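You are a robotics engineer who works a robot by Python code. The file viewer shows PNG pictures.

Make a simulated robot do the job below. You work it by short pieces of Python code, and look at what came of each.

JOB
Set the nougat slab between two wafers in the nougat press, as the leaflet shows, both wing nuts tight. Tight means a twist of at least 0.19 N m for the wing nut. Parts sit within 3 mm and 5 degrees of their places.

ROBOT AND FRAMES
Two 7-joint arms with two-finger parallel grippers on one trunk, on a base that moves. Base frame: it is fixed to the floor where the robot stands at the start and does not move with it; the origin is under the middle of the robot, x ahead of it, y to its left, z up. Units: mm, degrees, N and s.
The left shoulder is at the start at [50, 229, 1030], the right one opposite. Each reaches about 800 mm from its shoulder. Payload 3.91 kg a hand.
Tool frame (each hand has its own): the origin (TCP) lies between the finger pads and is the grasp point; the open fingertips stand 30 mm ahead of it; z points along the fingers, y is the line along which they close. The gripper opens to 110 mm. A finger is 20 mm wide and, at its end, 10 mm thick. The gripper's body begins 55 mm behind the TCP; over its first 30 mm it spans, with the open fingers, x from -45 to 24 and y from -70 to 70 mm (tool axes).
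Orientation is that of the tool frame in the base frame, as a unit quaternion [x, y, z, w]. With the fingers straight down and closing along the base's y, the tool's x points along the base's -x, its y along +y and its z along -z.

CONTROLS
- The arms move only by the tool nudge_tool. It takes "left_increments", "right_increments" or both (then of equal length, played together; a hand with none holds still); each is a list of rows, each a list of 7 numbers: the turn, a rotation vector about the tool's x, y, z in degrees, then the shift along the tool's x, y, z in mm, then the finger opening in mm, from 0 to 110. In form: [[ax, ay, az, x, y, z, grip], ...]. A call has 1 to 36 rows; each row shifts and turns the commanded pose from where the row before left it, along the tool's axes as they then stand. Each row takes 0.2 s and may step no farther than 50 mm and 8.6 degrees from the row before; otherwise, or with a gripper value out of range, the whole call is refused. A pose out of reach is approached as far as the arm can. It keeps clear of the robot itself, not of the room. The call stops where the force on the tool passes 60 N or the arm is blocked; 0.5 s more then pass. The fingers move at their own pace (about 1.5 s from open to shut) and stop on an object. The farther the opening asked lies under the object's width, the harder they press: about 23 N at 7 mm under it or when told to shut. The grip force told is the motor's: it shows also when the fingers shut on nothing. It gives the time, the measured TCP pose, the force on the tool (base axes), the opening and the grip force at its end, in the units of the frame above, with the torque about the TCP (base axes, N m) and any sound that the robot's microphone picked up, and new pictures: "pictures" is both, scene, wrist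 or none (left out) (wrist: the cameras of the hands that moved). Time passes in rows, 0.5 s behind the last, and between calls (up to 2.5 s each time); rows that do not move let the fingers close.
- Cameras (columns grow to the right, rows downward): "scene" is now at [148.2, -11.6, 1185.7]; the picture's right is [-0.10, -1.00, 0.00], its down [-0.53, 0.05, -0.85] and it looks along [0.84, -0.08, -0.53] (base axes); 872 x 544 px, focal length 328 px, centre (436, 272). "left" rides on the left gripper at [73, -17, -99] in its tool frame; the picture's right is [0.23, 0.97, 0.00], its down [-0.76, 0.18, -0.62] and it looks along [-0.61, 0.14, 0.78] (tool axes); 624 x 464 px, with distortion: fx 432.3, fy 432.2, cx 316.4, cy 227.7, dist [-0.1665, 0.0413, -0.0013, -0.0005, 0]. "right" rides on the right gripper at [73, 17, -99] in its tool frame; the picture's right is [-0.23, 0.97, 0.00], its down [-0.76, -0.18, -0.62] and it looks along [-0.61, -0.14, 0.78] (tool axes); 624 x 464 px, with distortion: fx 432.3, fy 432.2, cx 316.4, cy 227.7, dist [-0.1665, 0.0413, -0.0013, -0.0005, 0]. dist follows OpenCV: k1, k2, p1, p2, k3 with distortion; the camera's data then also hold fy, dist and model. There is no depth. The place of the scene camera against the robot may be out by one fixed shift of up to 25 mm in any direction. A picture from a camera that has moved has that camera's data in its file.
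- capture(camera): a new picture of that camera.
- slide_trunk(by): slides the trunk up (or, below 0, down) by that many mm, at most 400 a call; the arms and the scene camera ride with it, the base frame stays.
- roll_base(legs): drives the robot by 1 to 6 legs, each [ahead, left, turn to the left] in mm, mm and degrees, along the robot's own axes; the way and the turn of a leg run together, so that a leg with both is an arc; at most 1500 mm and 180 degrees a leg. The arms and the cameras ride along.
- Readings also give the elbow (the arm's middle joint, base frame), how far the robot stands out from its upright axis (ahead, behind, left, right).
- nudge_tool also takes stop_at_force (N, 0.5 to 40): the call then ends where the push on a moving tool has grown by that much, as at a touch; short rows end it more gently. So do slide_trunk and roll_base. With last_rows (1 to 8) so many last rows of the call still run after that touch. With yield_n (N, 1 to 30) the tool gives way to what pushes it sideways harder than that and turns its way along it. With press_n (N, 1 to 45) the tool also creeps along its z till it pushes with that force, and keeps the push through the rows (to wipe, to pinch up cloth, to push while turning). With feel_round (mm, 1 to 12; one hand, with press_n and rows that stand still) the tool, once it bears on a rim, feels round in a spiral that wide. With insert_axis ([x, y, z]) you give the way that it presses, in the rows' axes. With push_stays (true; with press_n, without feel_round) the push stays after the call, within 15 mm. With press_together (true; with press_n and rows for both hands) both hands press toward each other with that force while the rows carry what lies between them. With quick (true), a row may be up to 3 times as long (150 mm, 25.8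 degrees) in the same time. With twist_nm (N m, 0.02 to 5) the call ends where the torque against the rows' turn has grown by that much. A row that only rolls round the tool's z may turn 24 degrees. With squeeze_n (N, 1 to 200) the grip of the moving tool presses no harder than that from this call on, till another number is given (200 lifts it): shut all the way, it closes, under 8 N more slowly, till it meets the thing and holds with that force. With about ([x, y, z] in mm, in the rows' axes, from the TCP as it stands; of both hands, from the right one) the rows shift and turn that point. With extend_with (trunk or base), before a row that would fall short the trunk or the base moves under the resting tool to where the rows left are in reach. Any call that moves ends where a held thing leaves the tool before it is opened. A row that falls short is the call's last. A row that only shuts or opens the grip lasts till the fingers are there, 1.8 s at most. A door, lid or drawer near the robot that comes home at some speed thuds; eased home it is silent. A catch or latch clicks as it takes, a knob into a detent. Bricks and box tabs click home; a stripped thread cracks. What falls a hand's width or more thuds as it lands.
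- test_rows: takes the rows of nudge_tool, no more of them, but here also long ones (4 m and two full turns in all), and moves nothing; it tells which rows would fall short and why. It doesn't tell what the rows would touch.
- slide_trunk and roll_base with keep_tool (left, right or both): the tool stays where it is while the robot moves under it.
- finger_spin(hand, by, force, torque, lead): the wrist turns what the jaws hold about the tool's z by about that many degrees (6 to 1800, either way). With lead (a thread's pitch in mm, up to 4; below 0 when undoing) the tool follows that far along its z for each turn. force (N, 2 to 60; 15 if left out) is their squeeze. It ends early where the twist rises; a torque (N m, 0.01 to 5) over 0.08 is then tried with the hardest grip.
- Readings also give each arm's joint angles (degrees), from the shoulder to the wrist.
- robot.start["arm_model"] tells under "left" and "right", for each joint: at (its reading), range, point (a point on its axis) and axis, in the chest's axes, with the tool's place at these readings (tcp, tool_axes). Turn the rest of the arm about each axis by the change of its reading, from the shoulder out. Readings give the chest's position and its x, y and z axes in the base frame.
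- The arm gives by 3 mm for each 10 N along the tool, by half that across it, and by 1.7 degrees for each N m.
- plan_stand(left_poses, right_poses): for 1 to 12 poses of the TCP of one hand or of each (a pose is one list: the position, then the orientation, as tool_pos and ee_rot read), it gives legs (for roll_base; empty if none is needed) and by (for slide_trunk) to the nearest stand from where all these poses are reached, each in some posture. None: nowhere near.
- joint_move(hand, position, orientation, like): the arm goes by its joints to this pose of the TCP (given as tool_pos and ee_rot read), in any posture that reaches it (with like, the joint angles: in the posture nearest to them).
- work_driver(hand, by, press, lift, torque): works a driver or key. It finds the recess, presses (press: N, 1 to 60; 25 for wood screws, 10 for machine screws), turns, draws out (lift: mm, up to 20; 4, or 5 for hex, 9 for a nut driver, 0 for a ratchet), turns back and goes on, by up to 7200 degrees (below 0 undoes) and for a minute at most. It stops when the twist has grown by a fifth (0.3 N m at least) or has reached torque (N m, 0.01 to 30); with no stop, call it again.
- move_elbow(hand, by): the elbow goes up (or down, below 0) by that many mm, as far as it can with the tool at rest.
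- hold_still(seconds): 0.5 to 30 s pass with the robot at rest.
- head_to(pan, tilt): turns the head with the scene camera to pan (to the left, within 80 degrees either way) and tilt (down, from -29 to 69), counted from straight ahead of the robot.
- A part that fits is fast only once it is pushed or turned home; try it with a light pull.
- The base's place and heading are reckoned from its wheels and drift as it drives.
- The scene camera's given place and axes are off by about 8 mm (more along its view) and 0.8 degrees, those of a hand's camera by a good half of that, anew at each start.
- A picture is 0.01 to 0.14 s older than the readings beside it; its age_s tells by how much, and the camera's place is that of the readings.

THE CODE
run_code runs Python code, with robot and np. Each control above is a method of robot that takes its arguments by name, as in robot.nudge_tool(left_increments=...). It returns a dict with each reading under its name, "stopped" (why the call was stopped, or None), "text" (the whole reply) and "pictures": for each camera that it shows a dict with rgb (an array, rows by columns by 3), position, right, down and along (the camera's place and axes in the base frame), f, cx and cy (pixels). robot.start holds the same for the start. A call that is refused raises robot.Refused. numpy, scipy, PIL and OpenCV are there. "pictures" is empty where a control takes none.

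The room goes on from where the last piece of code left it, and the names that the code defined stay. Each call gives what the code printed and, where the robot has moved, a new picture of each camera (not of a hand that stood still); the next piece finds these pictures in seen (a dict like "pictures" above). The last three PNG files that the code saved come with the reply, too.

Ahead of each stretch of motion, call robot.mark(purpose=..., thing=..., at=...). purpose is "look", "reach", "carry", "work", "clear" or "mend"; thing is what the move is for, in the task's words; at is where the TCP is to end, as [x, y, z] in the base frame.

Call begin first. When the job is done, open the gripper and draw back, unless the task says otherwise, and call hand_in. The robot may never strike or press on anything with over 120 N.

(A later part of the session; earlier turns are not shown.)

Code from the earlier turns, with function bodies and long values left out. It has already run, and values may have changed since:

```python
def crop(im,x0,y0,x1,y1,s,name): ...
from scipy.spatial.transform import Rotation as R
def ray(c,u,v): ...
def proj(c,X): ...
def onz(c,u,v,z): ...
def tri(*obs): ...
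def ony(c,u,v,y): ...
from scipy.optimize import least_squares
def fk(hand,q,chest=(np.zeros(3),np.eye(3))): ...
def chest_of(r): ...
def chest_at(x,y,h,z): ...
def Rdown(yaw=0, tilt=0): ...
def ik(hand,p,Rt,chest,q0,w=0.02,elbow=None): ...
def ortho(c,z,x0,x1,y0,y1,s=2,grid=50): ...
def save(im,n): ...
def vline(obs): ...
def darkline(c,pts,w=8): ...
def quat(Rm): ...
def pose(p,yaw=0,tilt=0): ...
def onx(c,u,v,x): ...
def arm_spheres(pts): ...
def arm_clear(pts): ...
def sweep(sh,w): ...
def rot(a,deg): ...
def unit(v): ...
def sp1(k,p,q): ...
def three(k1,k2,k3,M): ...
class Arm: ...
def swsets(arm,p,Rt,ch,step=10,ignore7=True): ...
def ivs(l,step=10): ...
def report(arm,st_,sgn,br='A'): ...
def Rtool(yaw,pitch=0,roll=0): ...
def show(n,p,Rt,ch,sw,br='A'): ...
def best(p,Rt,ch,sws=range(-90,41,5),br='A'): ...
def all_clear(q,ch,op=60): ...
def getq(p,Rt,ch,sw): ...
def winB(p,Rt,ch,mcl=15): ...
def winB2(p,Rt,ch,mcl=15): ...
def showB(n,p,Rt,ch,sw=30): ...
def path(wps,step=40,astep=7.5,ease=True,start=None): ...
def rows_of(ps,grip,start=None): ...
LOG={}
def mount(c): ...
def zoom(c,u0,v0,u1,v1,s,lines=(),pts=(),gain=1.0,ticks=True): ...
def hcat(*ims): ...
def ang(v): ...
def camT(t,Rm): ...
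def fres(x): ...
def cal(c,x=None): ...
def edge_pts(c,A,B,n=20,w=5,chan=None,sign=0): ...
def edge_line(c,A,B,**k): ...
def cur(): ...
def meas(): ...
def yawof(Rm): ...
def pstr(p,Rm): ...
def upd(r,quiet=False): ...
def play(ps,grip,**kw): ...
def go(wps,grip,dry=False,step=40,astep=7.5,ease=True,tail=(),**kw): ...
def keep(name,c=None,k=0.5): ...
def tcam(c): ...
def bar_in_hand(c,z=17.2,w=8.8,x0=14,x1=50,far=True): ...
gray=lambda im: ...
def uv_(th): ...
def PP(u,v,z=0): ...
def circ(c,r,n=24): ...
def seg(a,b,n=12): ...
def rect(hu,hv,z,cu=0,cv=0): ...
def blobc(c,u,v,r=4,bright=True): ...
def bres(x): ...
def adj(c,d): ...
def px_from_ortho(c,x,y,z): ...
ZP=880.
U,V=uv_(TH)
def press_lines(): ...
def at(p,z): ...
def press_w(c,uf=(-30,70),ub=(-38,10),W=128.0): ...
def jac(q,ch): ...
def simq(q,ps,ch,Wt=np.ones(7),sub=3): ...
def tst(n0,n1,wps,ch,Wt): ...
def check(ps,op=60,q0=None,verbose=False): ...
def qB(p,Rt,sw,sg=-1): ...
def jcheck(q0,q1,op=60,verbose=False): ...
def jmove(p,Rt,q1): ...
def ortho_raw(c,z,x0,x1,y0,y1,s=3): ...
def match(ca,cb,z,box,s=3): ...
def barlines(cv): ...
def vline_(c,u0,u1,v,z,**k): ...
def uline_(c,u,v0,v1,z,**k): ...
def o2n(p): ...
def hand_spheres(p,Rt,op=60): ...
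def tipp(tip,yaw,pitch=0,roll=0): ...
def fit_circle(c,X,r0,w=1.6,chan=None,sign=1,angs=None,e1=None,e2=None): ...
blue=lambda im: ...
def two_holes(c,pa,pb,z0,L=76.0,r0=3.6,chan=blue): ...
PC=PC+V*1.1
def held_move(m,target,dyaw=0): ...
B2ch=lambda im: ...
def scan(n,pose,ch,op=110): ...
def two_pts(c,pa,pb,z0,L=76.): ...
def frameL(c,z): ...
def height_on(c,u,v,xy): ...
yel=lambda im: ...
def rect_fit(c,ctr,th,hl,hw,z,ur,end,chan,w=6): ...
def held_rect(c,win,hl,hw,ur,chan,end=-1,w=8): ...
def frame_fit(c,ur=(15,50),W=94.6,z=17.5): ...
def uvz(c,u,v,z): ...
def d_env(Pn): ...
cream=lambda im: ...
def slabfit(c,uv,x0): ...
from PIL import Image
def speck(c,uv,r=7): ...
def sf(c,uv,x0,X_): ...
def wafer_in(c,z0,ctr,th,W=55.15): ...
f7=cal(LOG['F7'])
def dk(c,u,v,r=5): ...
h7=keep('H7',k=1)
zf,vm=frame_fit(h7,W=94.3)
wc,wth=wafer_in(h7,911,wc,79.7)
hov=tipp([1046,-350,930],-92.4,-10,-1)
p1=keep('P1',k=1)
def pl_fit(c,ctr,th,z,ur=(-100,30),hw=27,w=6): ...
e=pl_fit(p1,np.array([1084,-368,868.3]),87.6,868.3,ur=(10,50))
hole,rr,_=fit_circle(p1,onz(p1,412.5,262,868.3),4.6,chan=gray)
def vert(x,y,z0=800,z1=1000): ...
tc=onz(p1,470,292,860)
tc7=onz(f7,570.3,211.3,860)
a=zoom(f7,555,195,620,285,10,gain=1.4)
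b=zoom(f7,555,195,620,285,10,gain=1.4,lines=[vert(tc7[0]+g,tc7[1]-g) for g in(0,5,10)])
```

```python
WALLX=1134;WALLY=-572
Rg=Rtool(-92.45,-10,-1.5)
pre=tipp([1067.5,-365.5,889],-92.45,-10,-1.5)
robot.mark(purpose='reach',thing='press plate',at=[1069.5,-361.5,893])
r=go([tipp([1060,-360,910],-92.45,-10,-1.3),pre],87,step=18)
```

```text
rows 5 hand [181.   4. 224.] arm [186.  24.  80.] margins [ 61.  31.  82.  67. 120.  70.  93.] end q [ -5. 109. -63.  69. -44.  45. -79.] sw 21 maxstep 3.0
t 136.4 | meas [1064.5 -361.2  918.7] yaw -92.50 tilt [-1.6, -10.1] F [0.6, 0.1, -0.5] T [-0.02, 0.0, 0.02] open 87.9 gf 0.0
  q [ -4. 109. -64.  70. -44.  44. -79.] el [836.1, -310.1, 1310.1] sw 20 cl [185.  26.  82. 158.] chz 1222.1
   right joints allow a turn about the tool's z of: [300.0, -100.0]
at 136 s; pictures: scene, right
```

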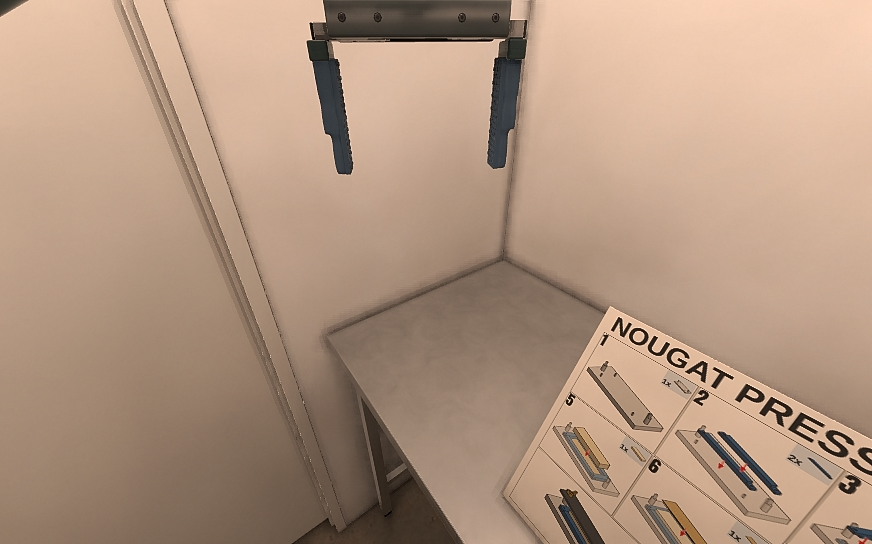

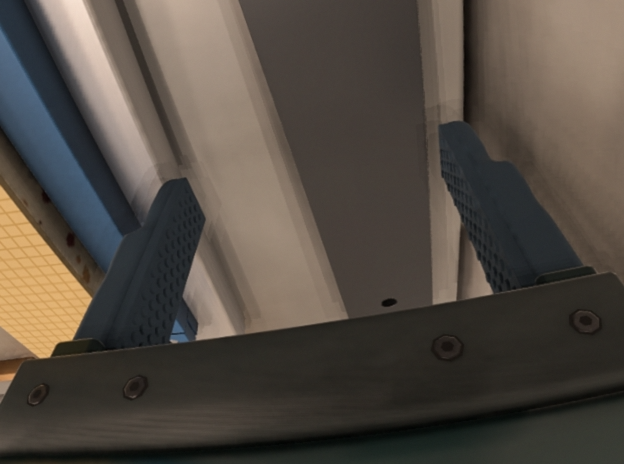

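```python
p2_=keep('P2',k=1)
for c in (p1,p2_):
  for z in(867.5,868.3,869.1):
    u,v=uv_(87.5);ctr=np.array([1084,-368,z]);P_=lambda a,b:at(ctr+a*u+b*v,z)
    ur=(10,50) if c is p1 else (-60,40)
    e=[edge_line(c,P_(ur[0],s*26.8),P_(ur[1],s*26.8),chan=gray,w=6,n=24) for s in(-1,1)]
    w=((e[1][0]+e[1][1]-e[0][0]-e[0][1])/2)@v;mid=(e[0][0]+e[0][1]+e[1][0]+e[1][1])/4
    uvh=(412.5,262) if c is p1 else (389.5,302)
    hole,rr,_=fit_circle(c,onz(c,*uvh,z),4.6,chan=gray)
    print(z,'w %.2f'%w,'ang',e[0][2],e[1][2],'mid v %.2f'%((mid-ctr)@v),'hole',np.round(hole,2),rr,'hole v %.2f'%((hole-ctr)@v))
print(tri((p1,412.5,262),(p2_,389.5,302),(f7,528.7,171.1)))
print('table edge',np.round(onz(p2_,463.5,0,860),1),np.round(onz(p2_,463.5,110,860),1))
print('base edge',vline_(p2_,0,30,64,2,w=10,chan=gray))
Image.fromarray(zoom(p2_,0,0,624,360,3,gain=1.4)).save('a.png')
```

```text
P2 settled [1066.9 -361.1  918.5] yaw -92.51 tilt [-1.63, -10.24] | cmd [1066.9 -360.3  918.5] yaw -92.45 tilt [-1.5, -10.0]
867.5 w 54.02 ang 87.66 87.37 mid v 0.00 hole [1078.7 -499.4  867.5] 4.5 hole v 0.40
868.3 w 53.76 ang 87.71 87.35 mid v -0.08 hole [1078.6 -498.3  868.3] 4.48 hole v 0.31
869.1 w 53.53 ang 87.68 87.37 mid v -0.18 hole [1078.6 -497.2  869.1] 4.46 hole v 0.22
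867.5 w 53.84 ang 87.74 87.69 mid v 1.68 hole [1080.2 -498.6  867.5] 4.65 hole v 1.93
868.3 w 53.55 ang 87.75 87.6 mid v 1.69 hole [1080.3 -497.2  868.3] 4.62 hole v 1.90
869.1 w 53.28 ang 87.76 87.57 mid v 1.68 hole [1080.3 -495.9  869.1] 4.59 hole v 1.88
(array([1079.9, -507.6,  861.9]), [0.8, 0.7, 0.1])
table edge [1131.8 -332.2  860. ] [1129.9 -377.6  860. ]
base edge [64.37, 64.37, 79.8, 0.06]
at 136 s; pictures: a.png
```

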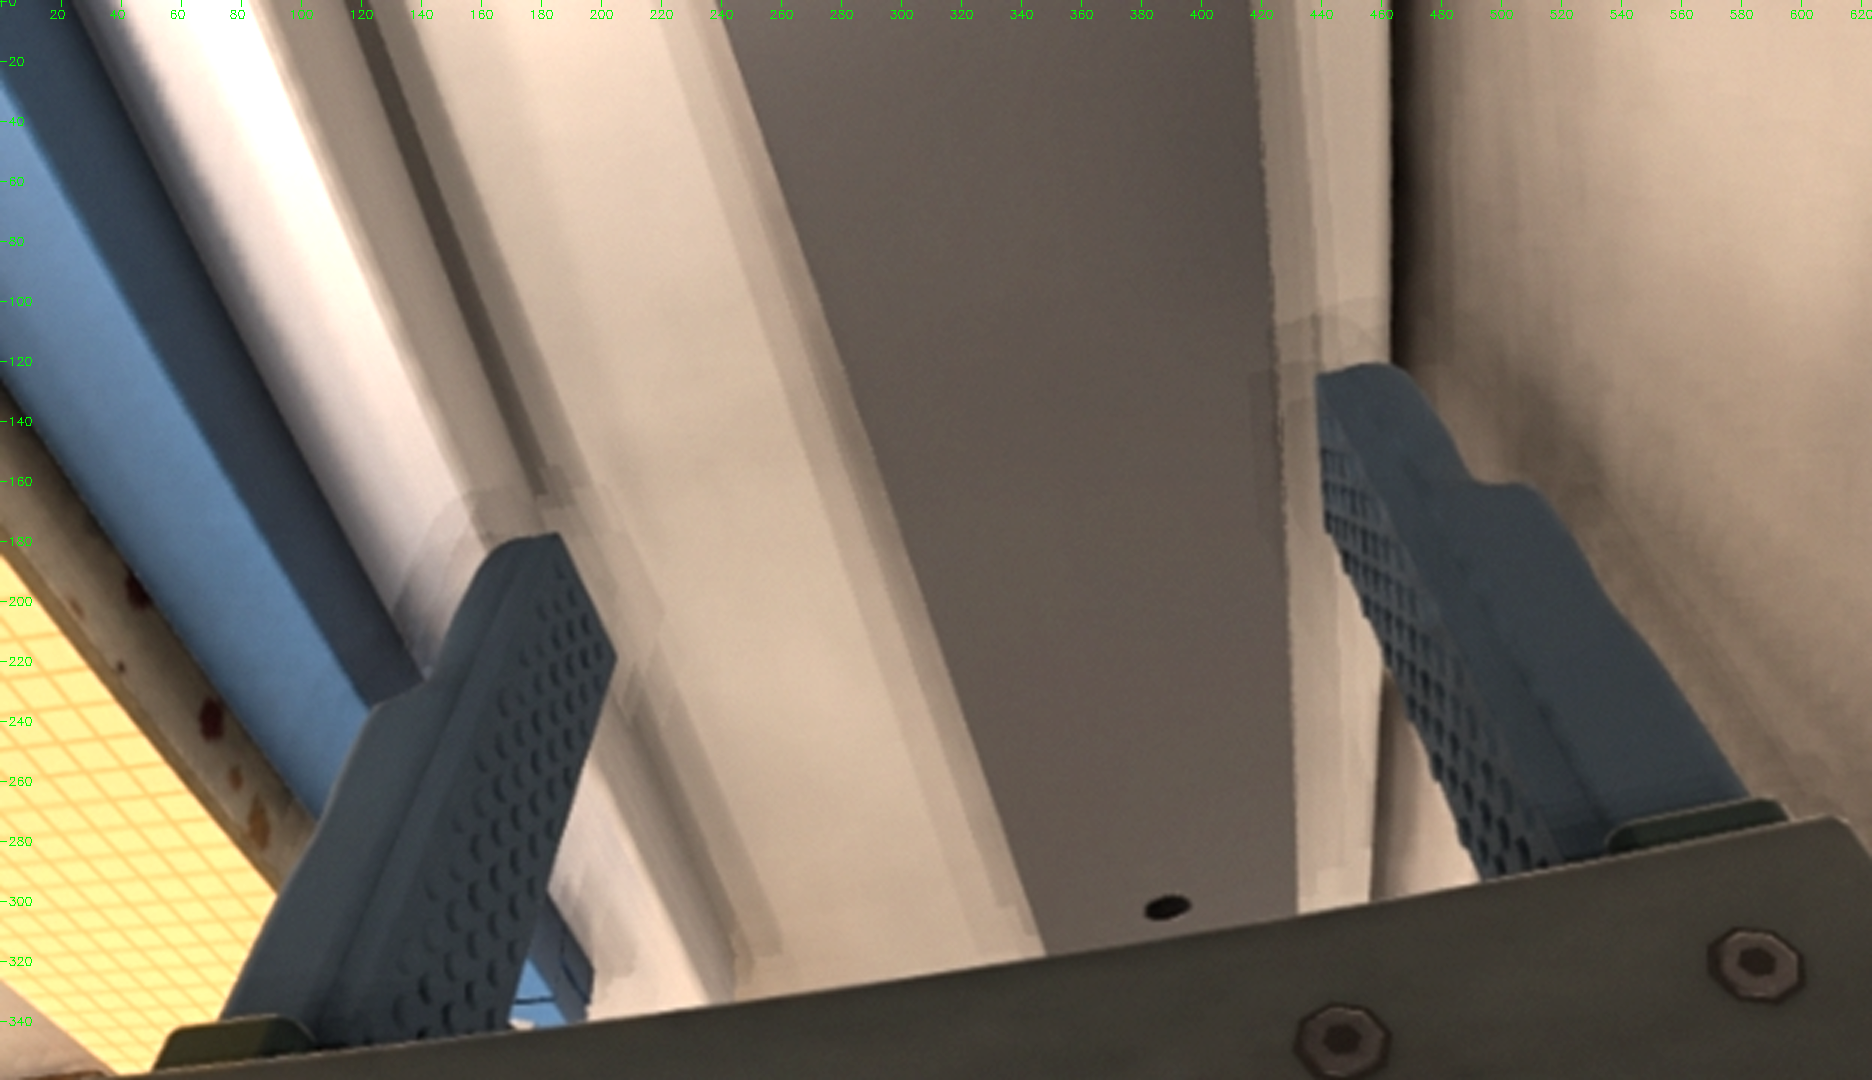

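```python
gp=tipp([1071.2,-366.6,863.3],-92.35,-10,-1.3)
robot.mark(purpose='reach',thing='press plate',at=[float(a) for a in gp[0]])
mid=tipp([1071.0,-366.5,876],-92.35,-10,-1.3)
ps=path([mid,gp],step=5)
r=play(ps,88,stop_at_force=4)
```

```text
t 138.3 | meas [1068.9 -360.8  893.8] yaw -91.93 tilt [-1.63, -10.04] F [-0.2, -0.2, 0.3] T [0.01, -0.02, 0.0] open 87.9 gf 0.1
  q [ -6. 105. -62.  66. -47.  44. -78.] el [844.7, -315.7, 1283.6] sw 22 cl [183.  23.  65. 133.] chz 1222.1
   right joints allow a turn about the tool's z of: [290.0, -100.0]
at 138 s; pictures: scene, right
```

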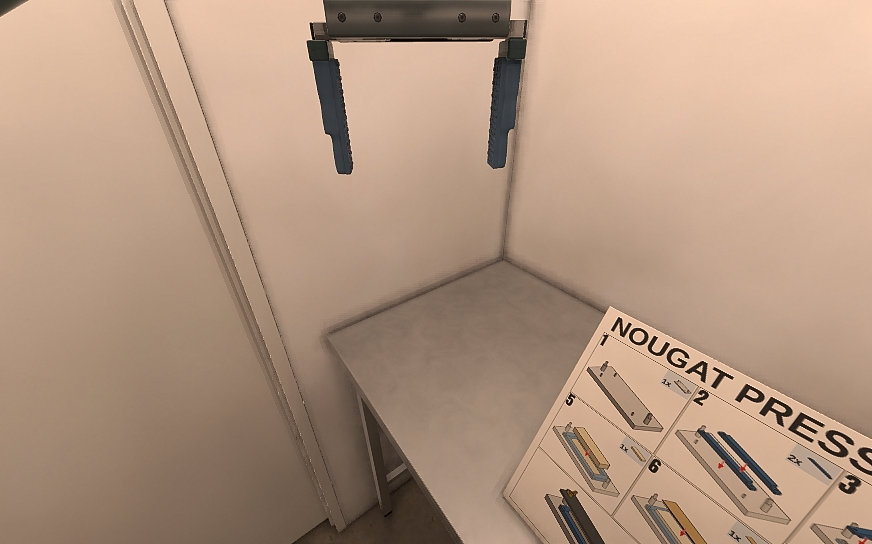

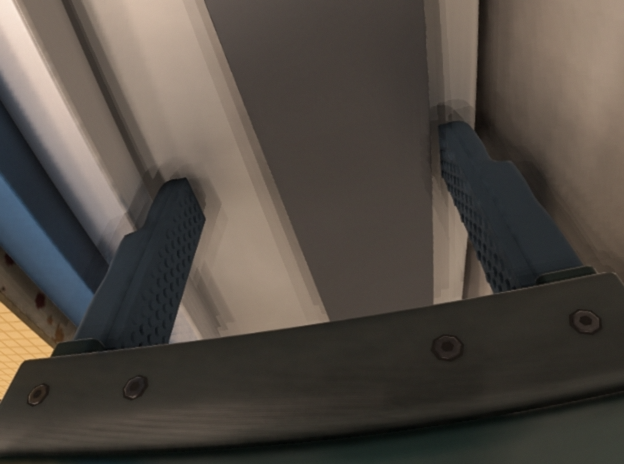

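```python
p3=keep('P3',k=1)
def plate_in(c,ctr,th,z,ur=(-50,35),W=53.8,quiet=False):
    for _ in range(4):
        u,v=uv_(th);ctr=at(ctr,z);P_=lambda a,b:ctr+a*u+b*v
        e=[edge_line(c,P_(ur[0],s*W/2),P_(ur[1],s*W/2),chan=gray,w=6,n=24) for s in(-1,1)]
        w=((e[1][0]+e[1][1]-e[0][0]-e[0][1])/2)@v;mid=(e[0][0]+e[0][1]+e[1][0]+e[1][1])/4
        th=(e[0][2]+e[1][2])/2;u,v=uv_(th);ctr=mid+u*((ctr-mid)@u);zz=z;z=z+(c['position'][2]-z)*(1-W/w)
    if not quiet: print('plate ctr',np.round(ctr,2),'ang',e[0][2],e[1][2],'sd',e[0][3],e[1][3],'in tool',np.round(c['tRc'].T@(ctr-c['tpc']),2),'dyaw %.2f'%(th-180-yawof(c['tRc'])))
    return ctr,th
pc3,th3=plate_in(p3,[1085,-367],87.6,867.7)
plate_in(p2_,[1085,-367],87.6,867.7)
Image.fromarray(zoom(p3,100,60,560,330,4,gain=1.6)).save('a.png')
```

```text
P3 settled [1070.4 -359.5  893.7] yaw -91.89 tilt [-1.62, -10.2] | cmd [1070.7 -361.4  892.8] yaw -92.35 tilt [-1.3, -10.0]
plate ctr [1084.8 -367.   868.2] ang 87.82 87.8 sd 0.04 0.28 in tool [-2.4 13.9 26.7] dyaw -0.30
plate ctr [1085.7 -367.   867.8] ang 87.74 87.66 sd 0.06 0.11 in tool [ 4.  17.6 51.3] dyaw 0.21
at 138 s; pictures: a.png
```

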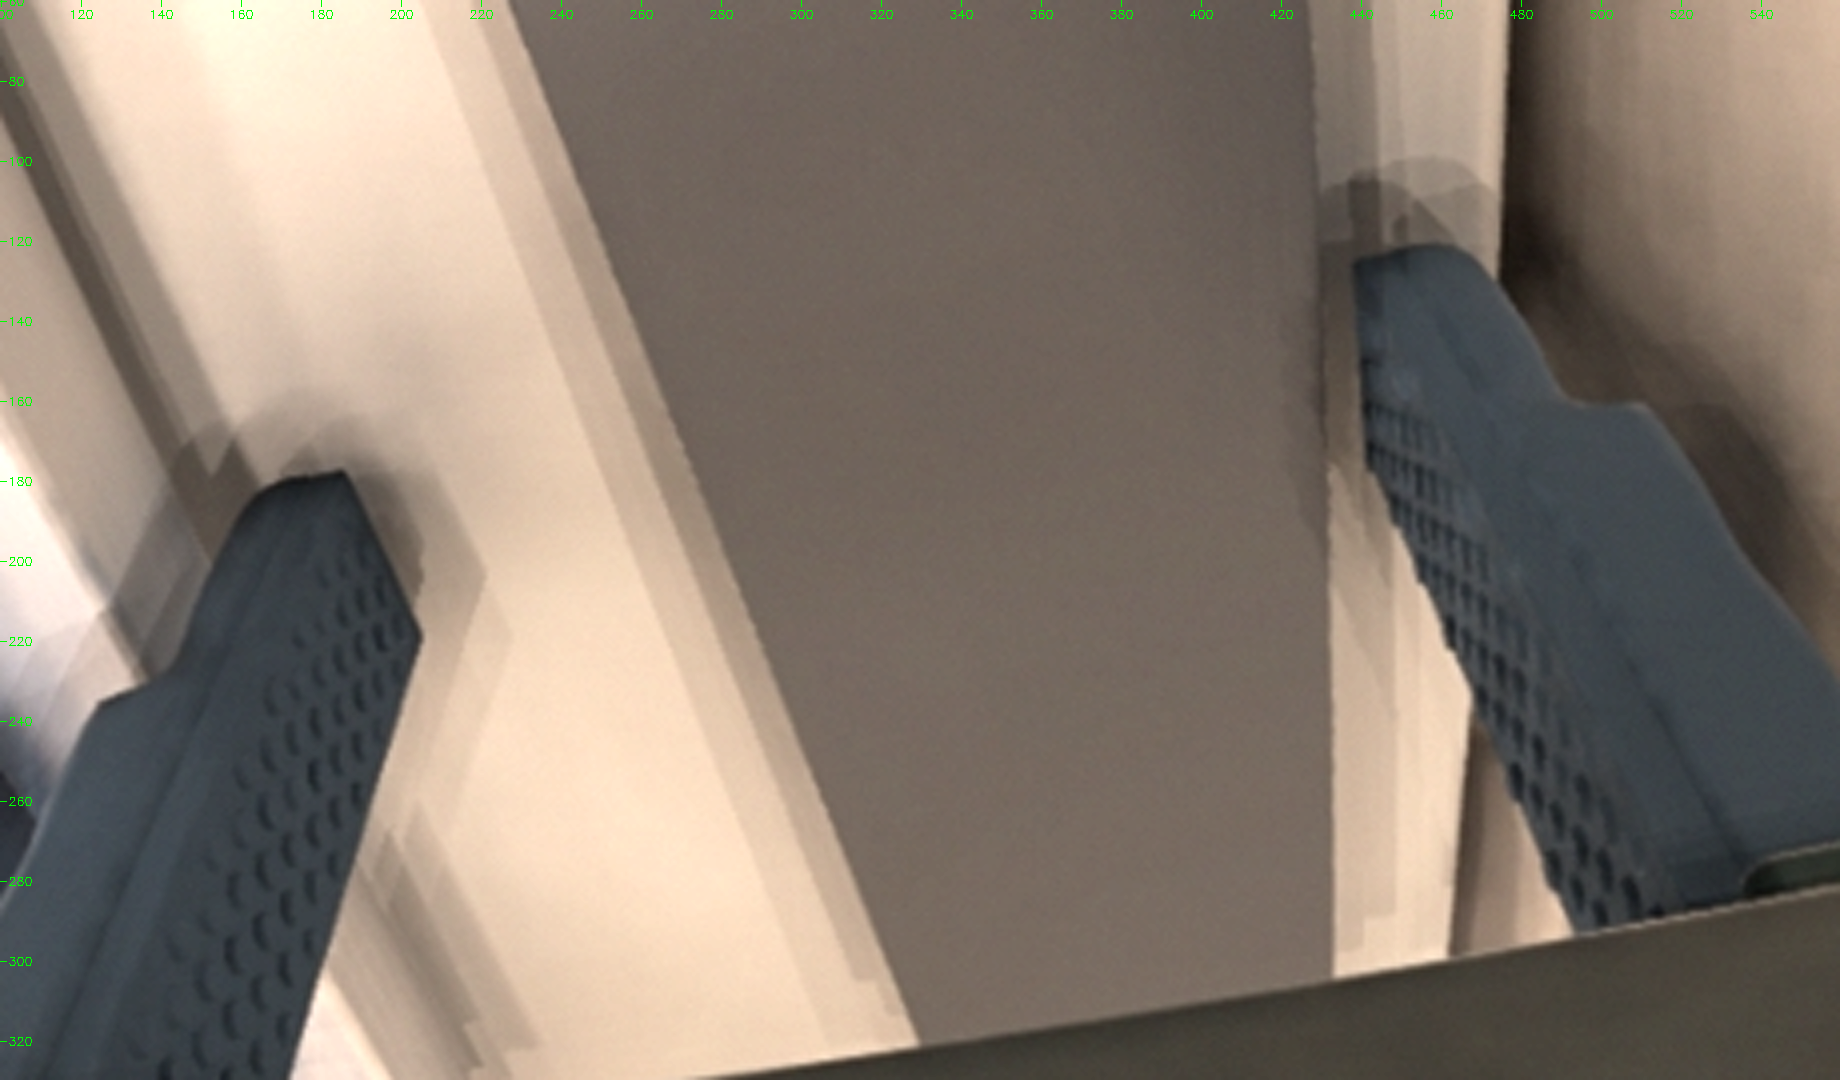

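```python
p,Rm=cur();tip0=p+30*Rm[:,2];print(tip0)
seq=[([-0.8,-0.5,-0.9],-0.9,85),([-1.6,-1.0,-1.5],-0.5,79),([-2.3,-1.0,-1.8],-0.2,73),([-2.8,-1.0,-2.0],0,67),([-3,-1.0,-2.0],0,61),([-3,-1.0,-2.0],0,56),([-3,-1.0,-2.0],0,0)]
ps=[tipp(tip0+d,-92.05,-10.1,ro) for d,ro,g in seq]
robot.mark(purpose='reach',thing='press plate',at=[float(a) for a in ps[-1][0]])
r=play(ps,[s[2] for s in seq],squeeze_n=200)
```

```text
[1071.  -364.9  864.2]
t 140.8 | meas [1067.4 -363.3  892.3] yaw -92.10 tilt [0.14, -10.07] F [-0.8, 0.1, 1.4] T [-0.02, -0.11, 0.01] open 53.9 gf 22.3
  q [ -6. 104. -61.  64. -46.  47. -79.] el [842.4, -314.6, 1277.8] sw 23 cl [182.  18.  61. 134.] chz 1222.1
   right joints allow a turn about the tool's z of: [290.0, -90.0]
at 141 s; pictures: scene, right
```

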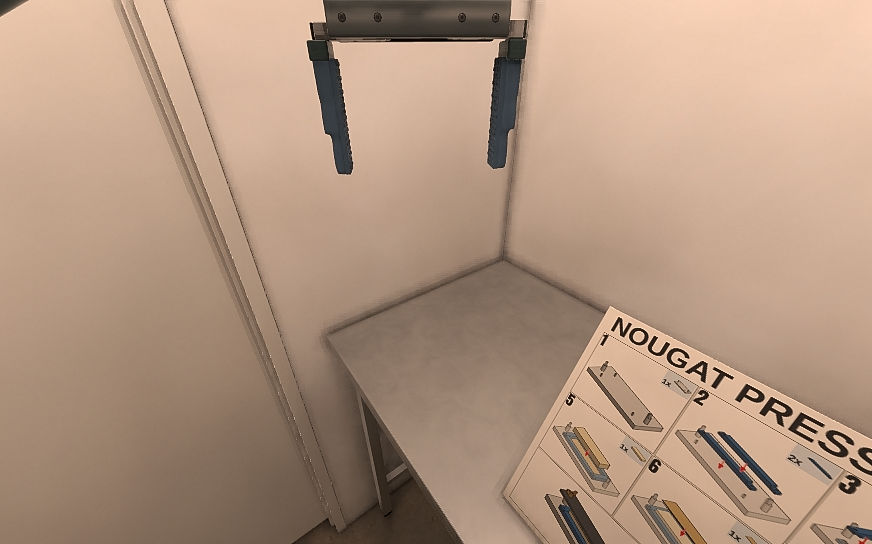

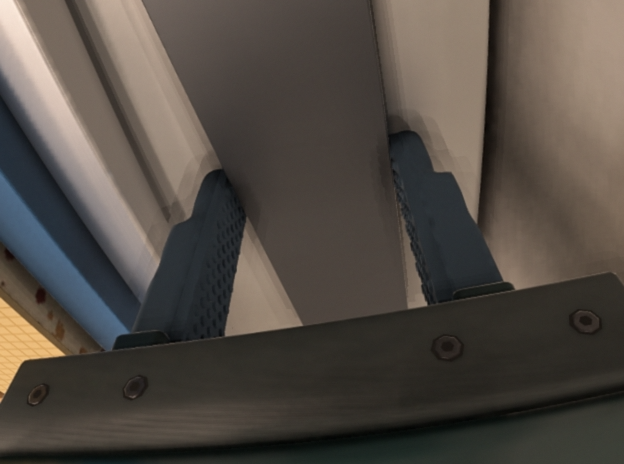

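```python
p4=keep('P4',k=0.7)
pc4,th4=plate_in(p4,[1068,-366.3],87.8,868,ur=(12,38),W=54)
pc4b,th4b=plate_in(p4,[1068,-366.3],87.8,868,ur=(-80,-25),W=54)
p,Rm=cur()
robot.mark(purpose='carry',thing='press plate',at=[float(a) for a in tipp(PP(1.3,-0.5,33),-100.2,-10)[0]])
r=go([(p+[-1,0,22],Rm)],0,step=7,tail=(0,0))
print(r.get('right_mean force'))
```

```text
P4 settled [1070.5 -361.7  891. ] yaw -92.10 tilt [0.15, -10.25] | cmd [1068.2 -360.6  891.7] yaw -92.05 tilt [0.0, -10.1]
plate ctr [1068.1 -366.3  873.8] ang 82.68 83.91 sd 0.36 0.21 in tool [-1.6 -2.1 17.7] dyaw -4.60
plate ctr [1072.4 -366.5  869.6] ang 87.53 84.74 sd 0.02 0.56 in tool [-0.9  2.2 21.8] dyaw -1.76
rows 6 hand [181.   3. 249.] arm [183.  16.  61.] margins [ 60.  40.  85.  62. 117.  67.  93.] end q [ -5. 107. -62.  66. -45.  48. -79.] sw 23 maxstep 1.0
t 142.5 | meas [1067.  -363.8  914.1] yaw -92.10 tilt [0.22, -9.99] F [0.9, 0.0, -4.8] T [0.02, 0.0, -0.01] open 53.9 gf 23.2
  q [ -4. 107. -63.  66. -44.  47. -80.] el [837.9, -313.6, 1293.4] sw 22 cl [184.  19.  74. 153.] chz 1222.1
   right joints allow a turn about the tool's z of: [290.0, -90.0]
[-0.23, -0.27, -4.23]
at 143 s; pictures: scene, right
```

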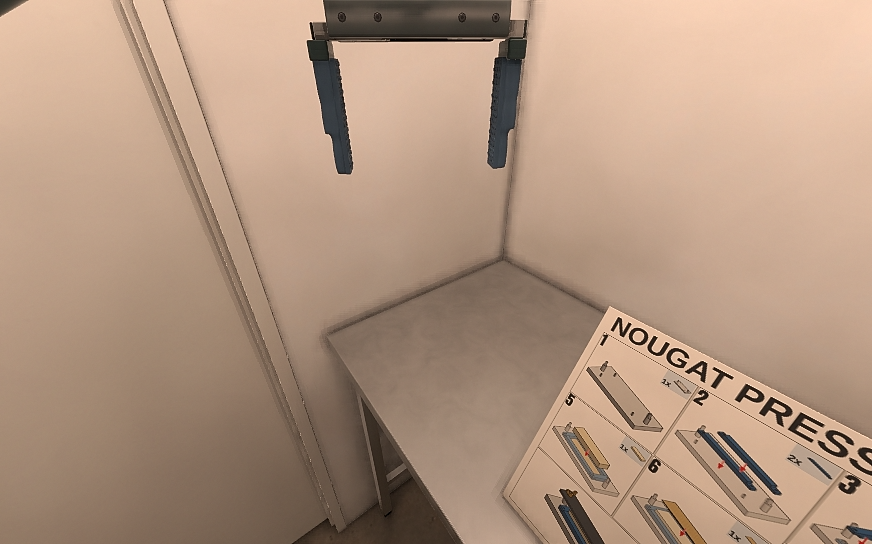

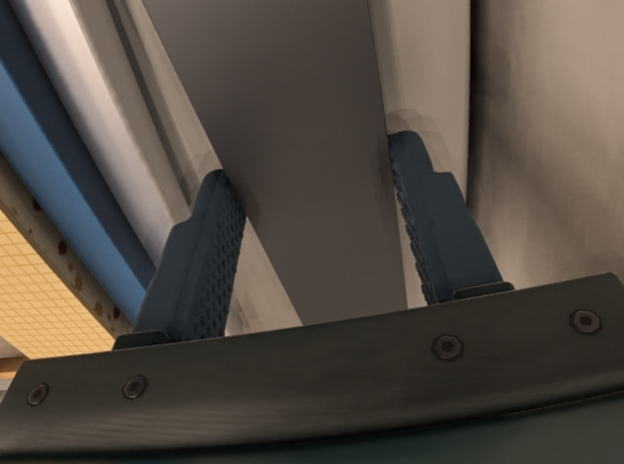

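```python
p5=keep('P5',k=0.5)
Image.fromarray(np.hstack([zoom(c,0,150,150,360,3,gain=1.8) for c in(p2_,p3,p4,p5)])).save('a.png')
def held_plate(c,x0,W=54.0,segs=((-1,14,42),(-1,-90,-35),(1,14,42),(1,-90,-45)),w=4,show=False):
    # x: y,z of the top face's centre in the tool, yaw, pitch (deg, relative to the tool)
    def frame(x):
        Rp=c['tRc']@R.from_euler('y',10+x[3],degrees=True).as_matrix()@R.from_euler('z',x[2],degrees=True).as_matrix()
        return c['tpc']+c['tRc']@np.array([0,x[0],x[1]]),Rp
    x=np.array(x0,float)
    for it in range(3):
        o,Rp=frame(x);obs=[]
        for s,a,b in segs:
            uv=edge_pts(c,o+Rp@[a,s*W/2,0],o+Rp@[b,s*W/2,0],n=20,w=w,chan=gray)
            obs+=[(s,ray(c,*q)[1]) for q in uv]
        S=np.array([s for s,d in obs]);D=np.array([d for s,d in obs])
        def res(x):
            o,Rp=frame(x);Dl=D@Rp;cl=(c['position']-o)@Rp;t=-cl[2]/Dl[:,2];return cl[1]+t*Dl[:,1]-S*W/2
        s_=least_squares(res,x,loss='soft_l1',f_scale=0.05);x=s_.x
    o,Rp=frame(x);print('held y,z,yaw,pitch',np.round(x,2).tolist(),'med',np.median(np.abs(s_.fun)).round(3),'| axis ang %.2f slope %.2f'%(ang(Rp[:,0]),np.degrees(np.arcsin(Rp[2,0]))),'top z %.2f'%o[2])
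    return x,o,Rp
for c in(p4,p5):
    x,o,Rp=held_plate(c,[0,24.3,0,0])
Image.fromarray(zoom(p5,100,0,480,340,3,gain=1.6,lines=[np.array([o+Rp@[a,s*27,0] for a in np.linspace(-100,55,30)]) for s in(-1,1)])).save('b.png')
```

```text
P5 settled [1068.  -361.4  912.5] yaw -92.16 tilt [0.03, -10.15] | cmd [1068.8 -361.3  913.2] yaw -92.09 tilt [0.11, -10.21]
held y,z,yaw,pitch [0.74, 21.87, 0.3, 0.14] med 0.04 | axis ang 87.57 slope -0.11 top z 869.45
held y,z,yaw,pitch [-0.06, 23.83, 0.44, 0.43] med 0.029 | axis ang 87.39 slope 0.28 top z 889.02
at 143 s; pictures: a.png, b.png
```

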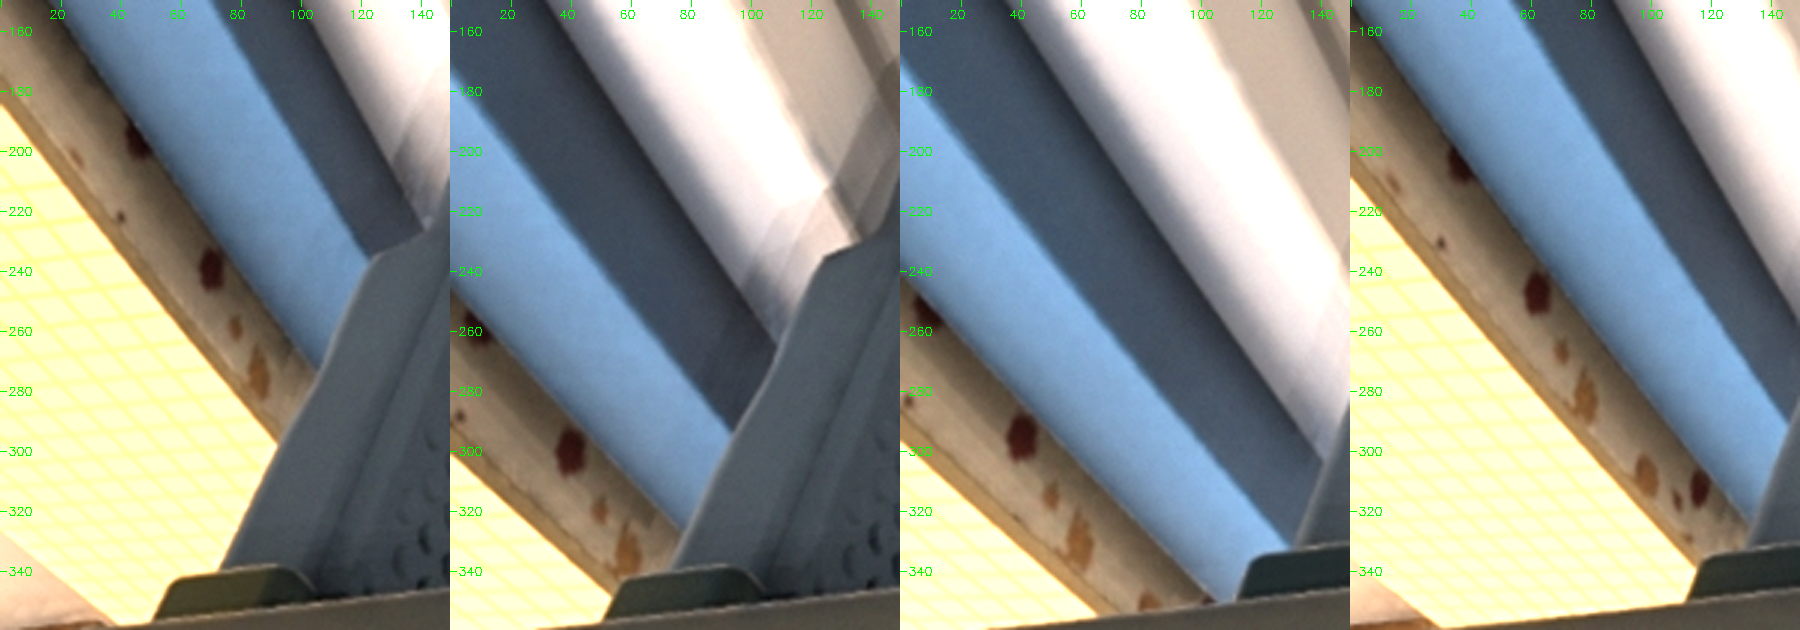

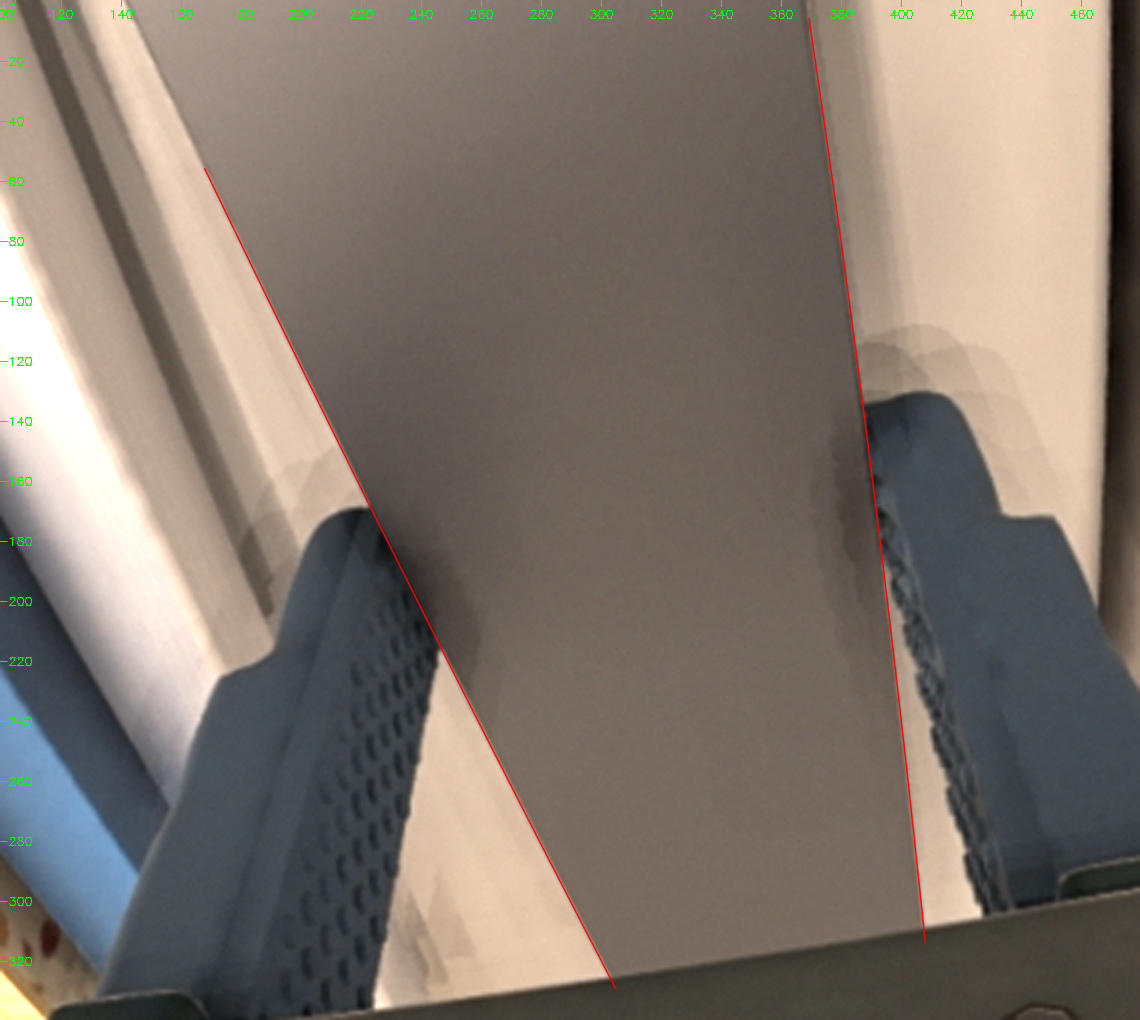

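```python
red=lambda c,u,v,r=9: tuple(speck2(c,u,v,r))
def speck2(c,u,v,r):
    im=c['rgb'].astype(float);g=im[...,1]/(im[...,0]+3)
    for _ in range(3):
        u0,v0=int(round(u)),int(round(v));P_=g[v0-r:v0+r+1,u0-r:u0+r+1];yy,xx=np.mgrid[v0-r:v0+r+1,u0-r:u0+r+1]
        lo=np.percentile(P_,5);w=np.clip((lo+0.22-P_)/0.12,0,1);u,v=(w*xx).sum()/w.sum(),(w*yy).sum()/w.sum()
    return np.array([u,v])
cams={'P1':p1,'P2':p2_,'P3':p3,'P4':p4,'P5':p5}
g0={'P2':(70,239.5),'P3':(40,300),'P4':(40.3,295.5),'P5':(62.3,247)}
def onv(c,u,v,vv):
    o,d=ray(c,u,v);return o+d*(vv-(o-PC)@V)/(d@V)
for n,uv in g0.items():
    q=speck2(cams[n],*uv,10);S=onv(cams[n],*q,26.6);print(n,np.round(q,2),np.round([(S-PC)@U,S[2]],2))
    if n=='P2': S2=S
print(proj(p1,S2))
q=speck2(p1,*proj(p1,S2)[0],7);S=onv(p1,*q,26.6);print('P1',np.round(q,2),np.round([(S-PC)@U,S[2]],2))
for n,c in cams.items():
    out=[]
    for (vv,z,ch,ur) in[(46.8,18,blue,(-10,5)),(64,2,gray,(0,25))]:
        out.append(vline_(c,*ur,vv,z,w=7,chan=ch)[:2])
    e=edge_line(c,np.array([1131,-340,860.]),np.array([1130,-365,860.]),chan=gray,w=6)
    print(n,out,'table edge',np.round(e[0][0],2),np.round(e[1][0],2))
```

```text
P2 [ 70.1 239.3] [-10.6 897.1]
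P3 [ 39.8 300.1] [ -9.6 899.5]
P4 [ 40.4 295.4] [-10.8 897.8]
P5 [ 62.  247.3] [ -9.1 899.2]
[[159.1 184.5]]
P1 [156.4 185.6] [ -8.7 899.9]
P1 [[46.25, 46.35], [63.85, 64.03]] table edge 1129.71 1128.65
P2 [[48.24, 48.45], [64.37, 64.39]] table edge 1131.14 1130.12
P3 [[46.46, 46.56], [62.99, 64.0]] table edge 1130.58 1129.63
P4 [[48.63, 48.73], [66.03, 65.78]] table edge 1131.63 1130.63
P5 [[46.83, 46.83], [64.93, 63.35]] table edge 1130.59 1129.54
at 143 s; pictures: none, as the robot has not moved
```

```python
names=['D3','D4','D5','D6','D7','D8']
ims=[LOG[n]['rgb'] for n in names]
Image.fromarray(np.vstack([np.hstack(ims[:3]),np.hstack(ims[3:])])).save('a.png')
names=['B6','E3','E10','C4','D1','D2']
ims=[LOG[n]['rgb'] for n in names]
Image.fromarray(np.vstack([np.hstack(ims[:3]),np.hstack(ims[3:])])).save('b.png')
for n in ['D3','D4','D5','D6','D7','D8']+names:
    g=cal(LOG[n]);print(n,pstr(g['tpc'],g['tRc']),np.round(g['position']))
```

```text
D3 [ 927.1 -446.1  956.5] yaw -100.26 tilt [-0.04, 10.17] [ 956. -393. 1069.]
D4 [ 929.8 -445.4  928.2] yaw -100.32 tilt [-0.11, 10.0] [ 959. -391. 1041.]
D5 [ 931.4 -445.   927.7] yaw -99.77 tilt [-0.21, 10.03] [ 960. -391. 1040.]
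D6 [ 929.5 -444.7  927.4] yaw -99.70 tilt [-0.11, 10.0] [ 958. -390. 1040.]
D7 [ 929.5 -444.8  927.4] yaw -99.70 tilt [-0.11, 10.01] [ 958. -391. 1040.]
D8 [ 919.2 -439.1 1006.6] yaw -95.32 tilt [0.02, 5.97] [ 944. -375. 1115.]
B6 [ 983.  -349.6  986.6] yaw 79.03 tilt [-0.04, 0.04] [ 950. -421. 1087.]
E3 [ 963.8 -246.8  956.4] yaw 79.63 tilt [0.22, -7.64] [ 929. -332. 1046.]
E10 [ 961.1 -275.1  993.4] yaw 80.08 tilt [0.28, -7.35] [ 927. -360. 1083.]
C4 [ 910.6 -336.1  915.9] yaw -100.27 tilt [-0.1, 0.12] [ 943. -264. 1017.]
D1 [ 812.4 -322.8  954.5] yaw -97.65 tilt [-0.1, 10.01] [ 839. -268. 1067.]
D2 [ 797.1 -315.5  896.7] yaw -97.02 tilt [0.14, 10.05] [ 823. -260. 1009.]
at 143 s; pictures: a.png, b.png
```

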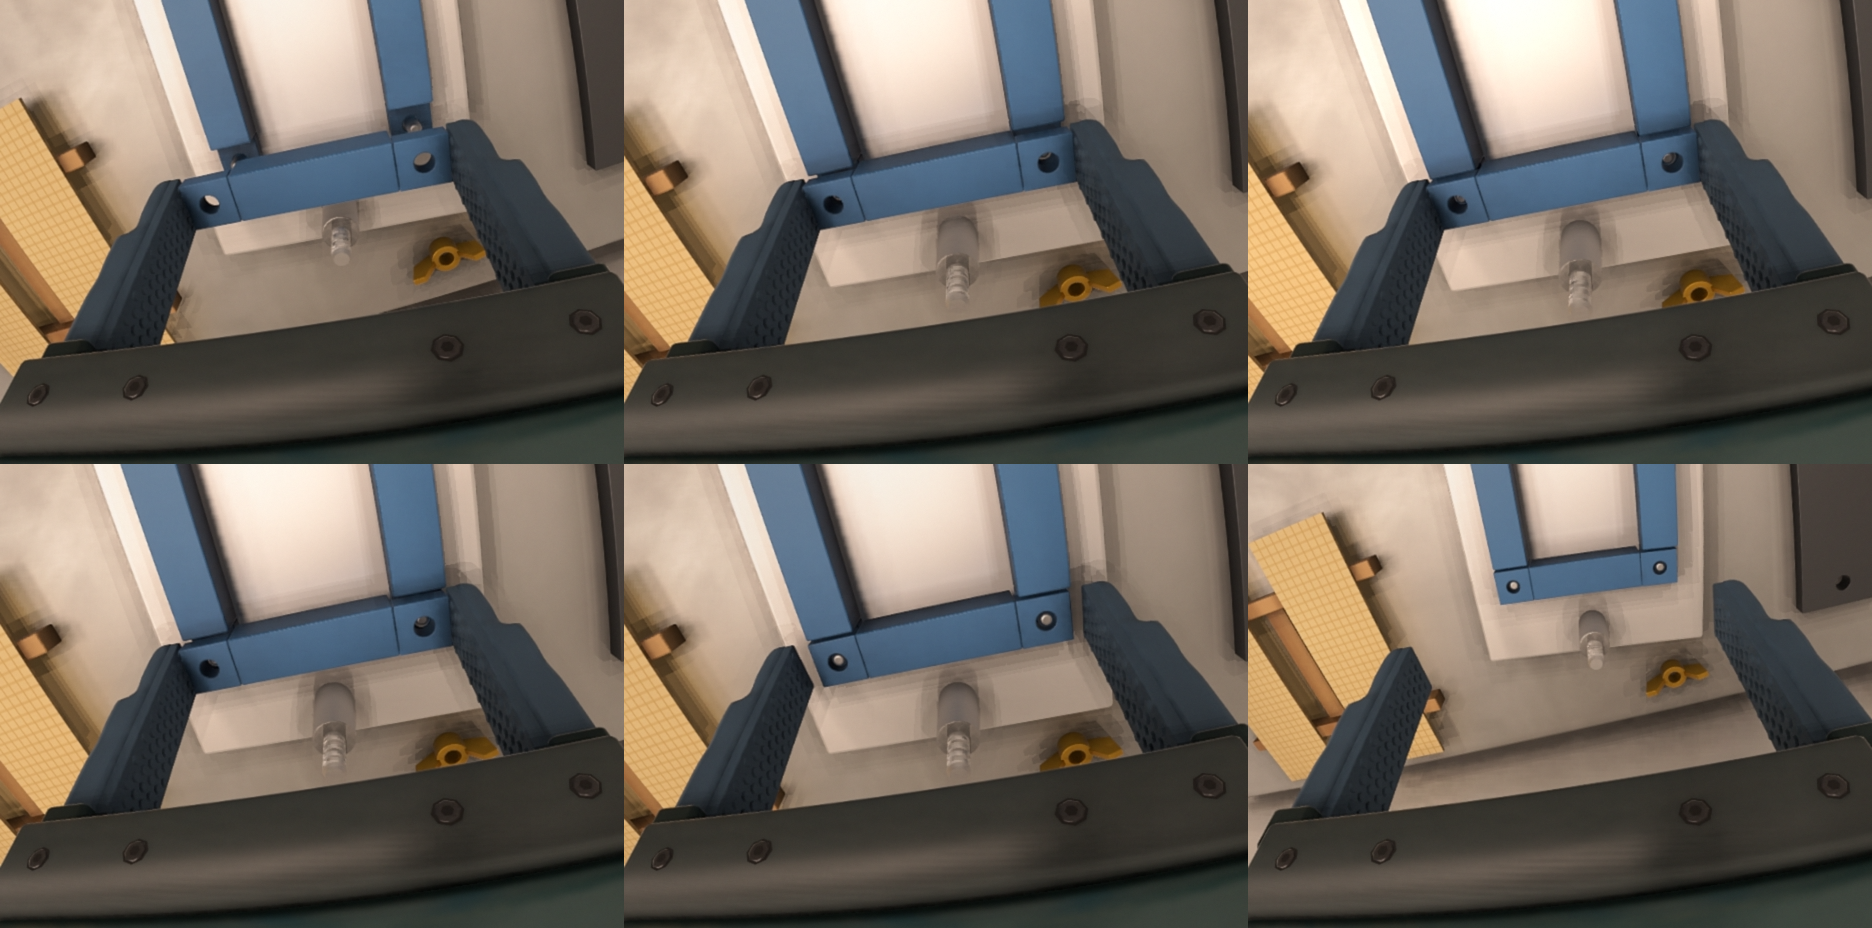

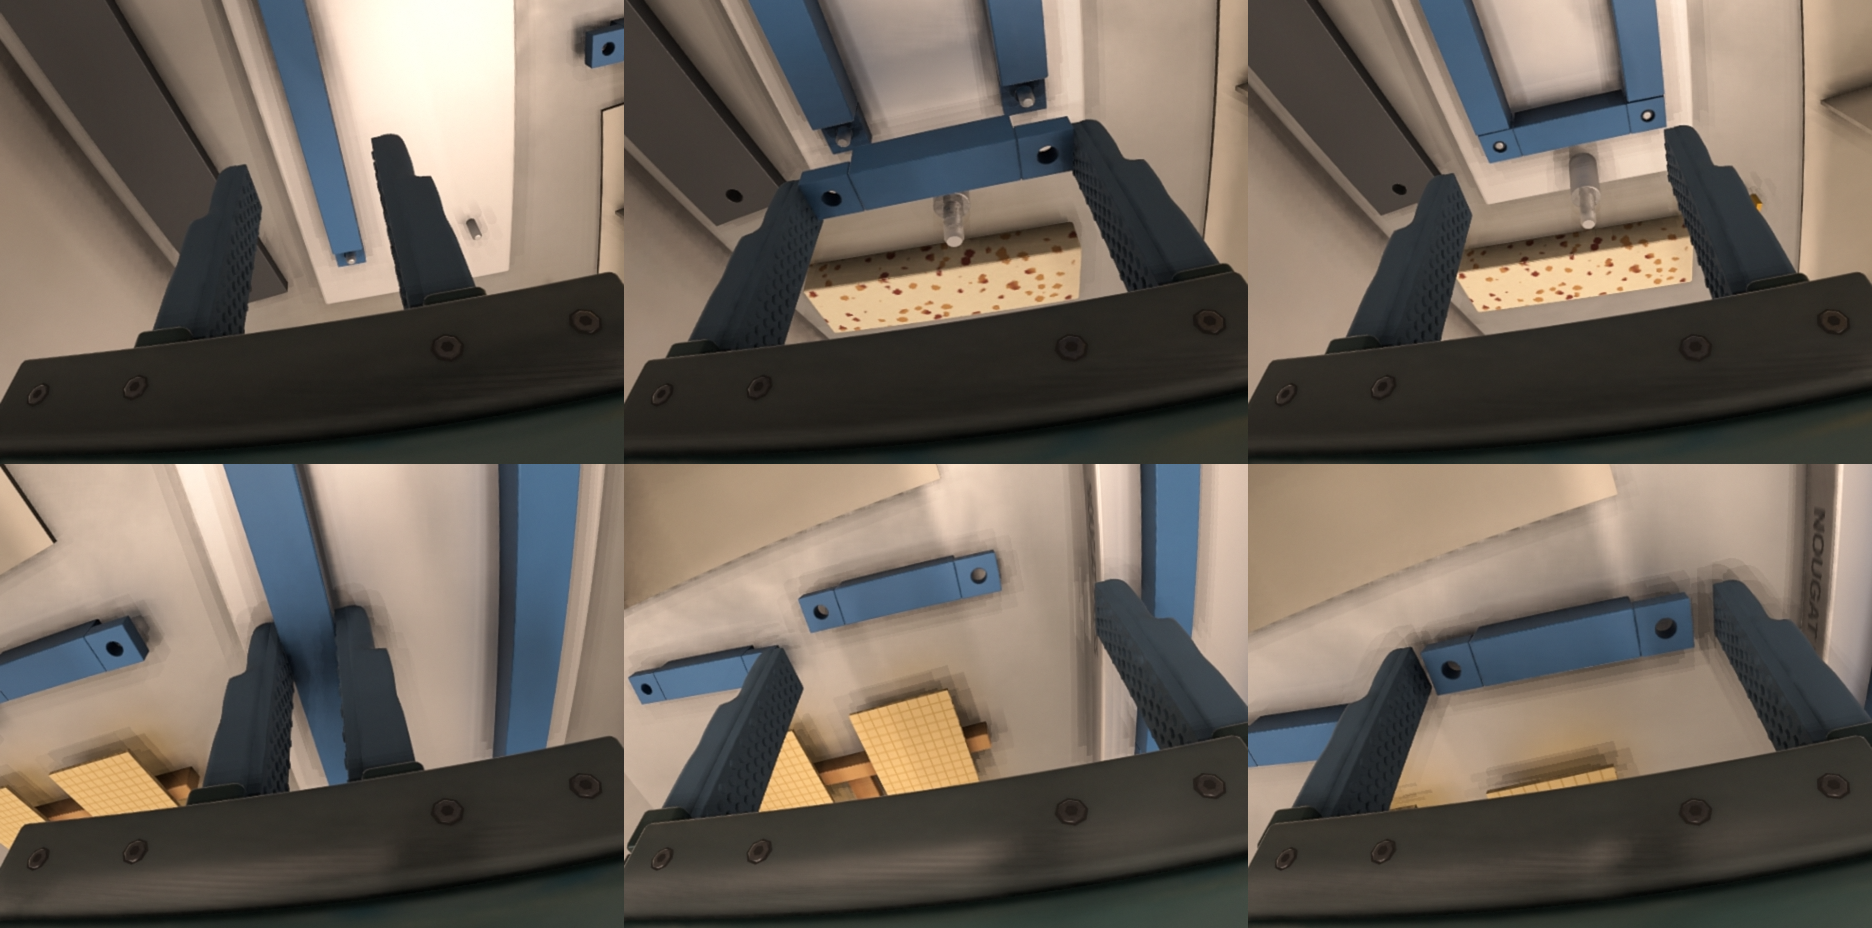

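```python
d7=cal(LOG['D7']);d8=cal(LOG['D8'])
def base_fit(c,ur,ends,z=2.0,W=129.2,u_end=-149.5,w=6):
    for _ in range(3):
        f=vline_(c,*ur,64,z,w=w,chan=gray);b=vline_(c,*ur,-65.2,z,w=w,chan=gray);wd=(f[0]+f[1]-b[0]-b[1])/2;zz=z;z=z+(c['position'][2]-ZP-z)*(1-W/wd)
    es=[uline_(c,u_end,v0,v1,zz,w=4,chan=gray) for v0,v1 in ends]
    vm=(f[0]+f[1]+b[0]+b[1])/4
    print('base z %.2f vmid %.2f ang'%(zz+ZP,vm),f[2],b[2],'sd',f[3],b[3],'end',es);return zz,vm,np.mean([e[:2] for e in es])
def circ(ctr,r,n=60): return np.array([ctr+r*np.array([np.cos(t),np.sin(t),0]) for t in np.linspace(0,2*np.pi,n)])
outs=[]
for c,ur in[(d7,(-85,-60)),(d8,(-140,-80))]:
    zb,vm,ue=base_fit(c,ur,[(-55,-25),(20,50)])
    angs=np.arange(10,151,7)
    X_,rr,md=fit_circle(c,PP(-130.5,vm,zb),8,w=2.0,chan=gray,angs=angs);print('post foot',np.round([(X_-PC)@U,(X_-PC)@V],2),rr,md,'from end %.2f'%((X_-PC)@U-ue))
    uv=proj(c,X_)[0].astype(int);u0=(X_-PC)@U
    outs.append(zoom(c,uv[0]-40,uv[1]-30,uv[0]+40,uv[1]+90,9,gain=1.2,lines=[circ(X_,rr),circ(PP(u0,vm,zb+29),8),circ(PP(u0,vm,zb+29),4),circ(PP(u0,vm,zb+49.5),3.15)]))
Image.fromarray(np.hstack(outs)).save('a.png')
for n,ur in[('F7',(-20,40)),('H7',(-20,40)),('H0',(-20,40))]:
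    base_fit(cal(LOG[n]),ur,[(-55,-25),(20,40)])
```

```text
base z 881.11 vmid 0.06 ang 79.83 79.54 sd 0.05 0.02 end [[-148.25, -148.32, -10.34, 0.03], [-148.15, -148.07, -10.04, 0.02]]
post foot [-131.1   -0.3] 8.1 0.05 from end 17.10
base z 881.19 vmid -1.97 ang 79.6 79.26 sd 0.05 0.08 end [[-148.8, -149.07, -10.71, 0.05], [-148.97, -149.04, -10.34, 0.03]]
post foot [-131.7   -2.1] 7.84 0.04 from end 17.30
base z 881.78 vmid -1.88 ang 79.57 79.49 sd 0.04 0.09 end [[-150.41, -150.36, -10.11, 0.05], [-150.44, -150.48, -10.3, 0.06]]
base z 880.90 vmid -0.89 ang 79.71 79.42 sd 0.05 0.08 end [[-148.05, -148.08, -10.25, 0.06], [-147.96, -148.05, -10.46, 0.05]]
base z 882.00 vmid -0.43 ang 79.54 79.39 sd 0.02 0.07 end [[-149.47, -149.29, -9.86, 0.06], [-149.2, -149.22, -10.27, 0.06]]
at 143 s; pictures: a.png
```

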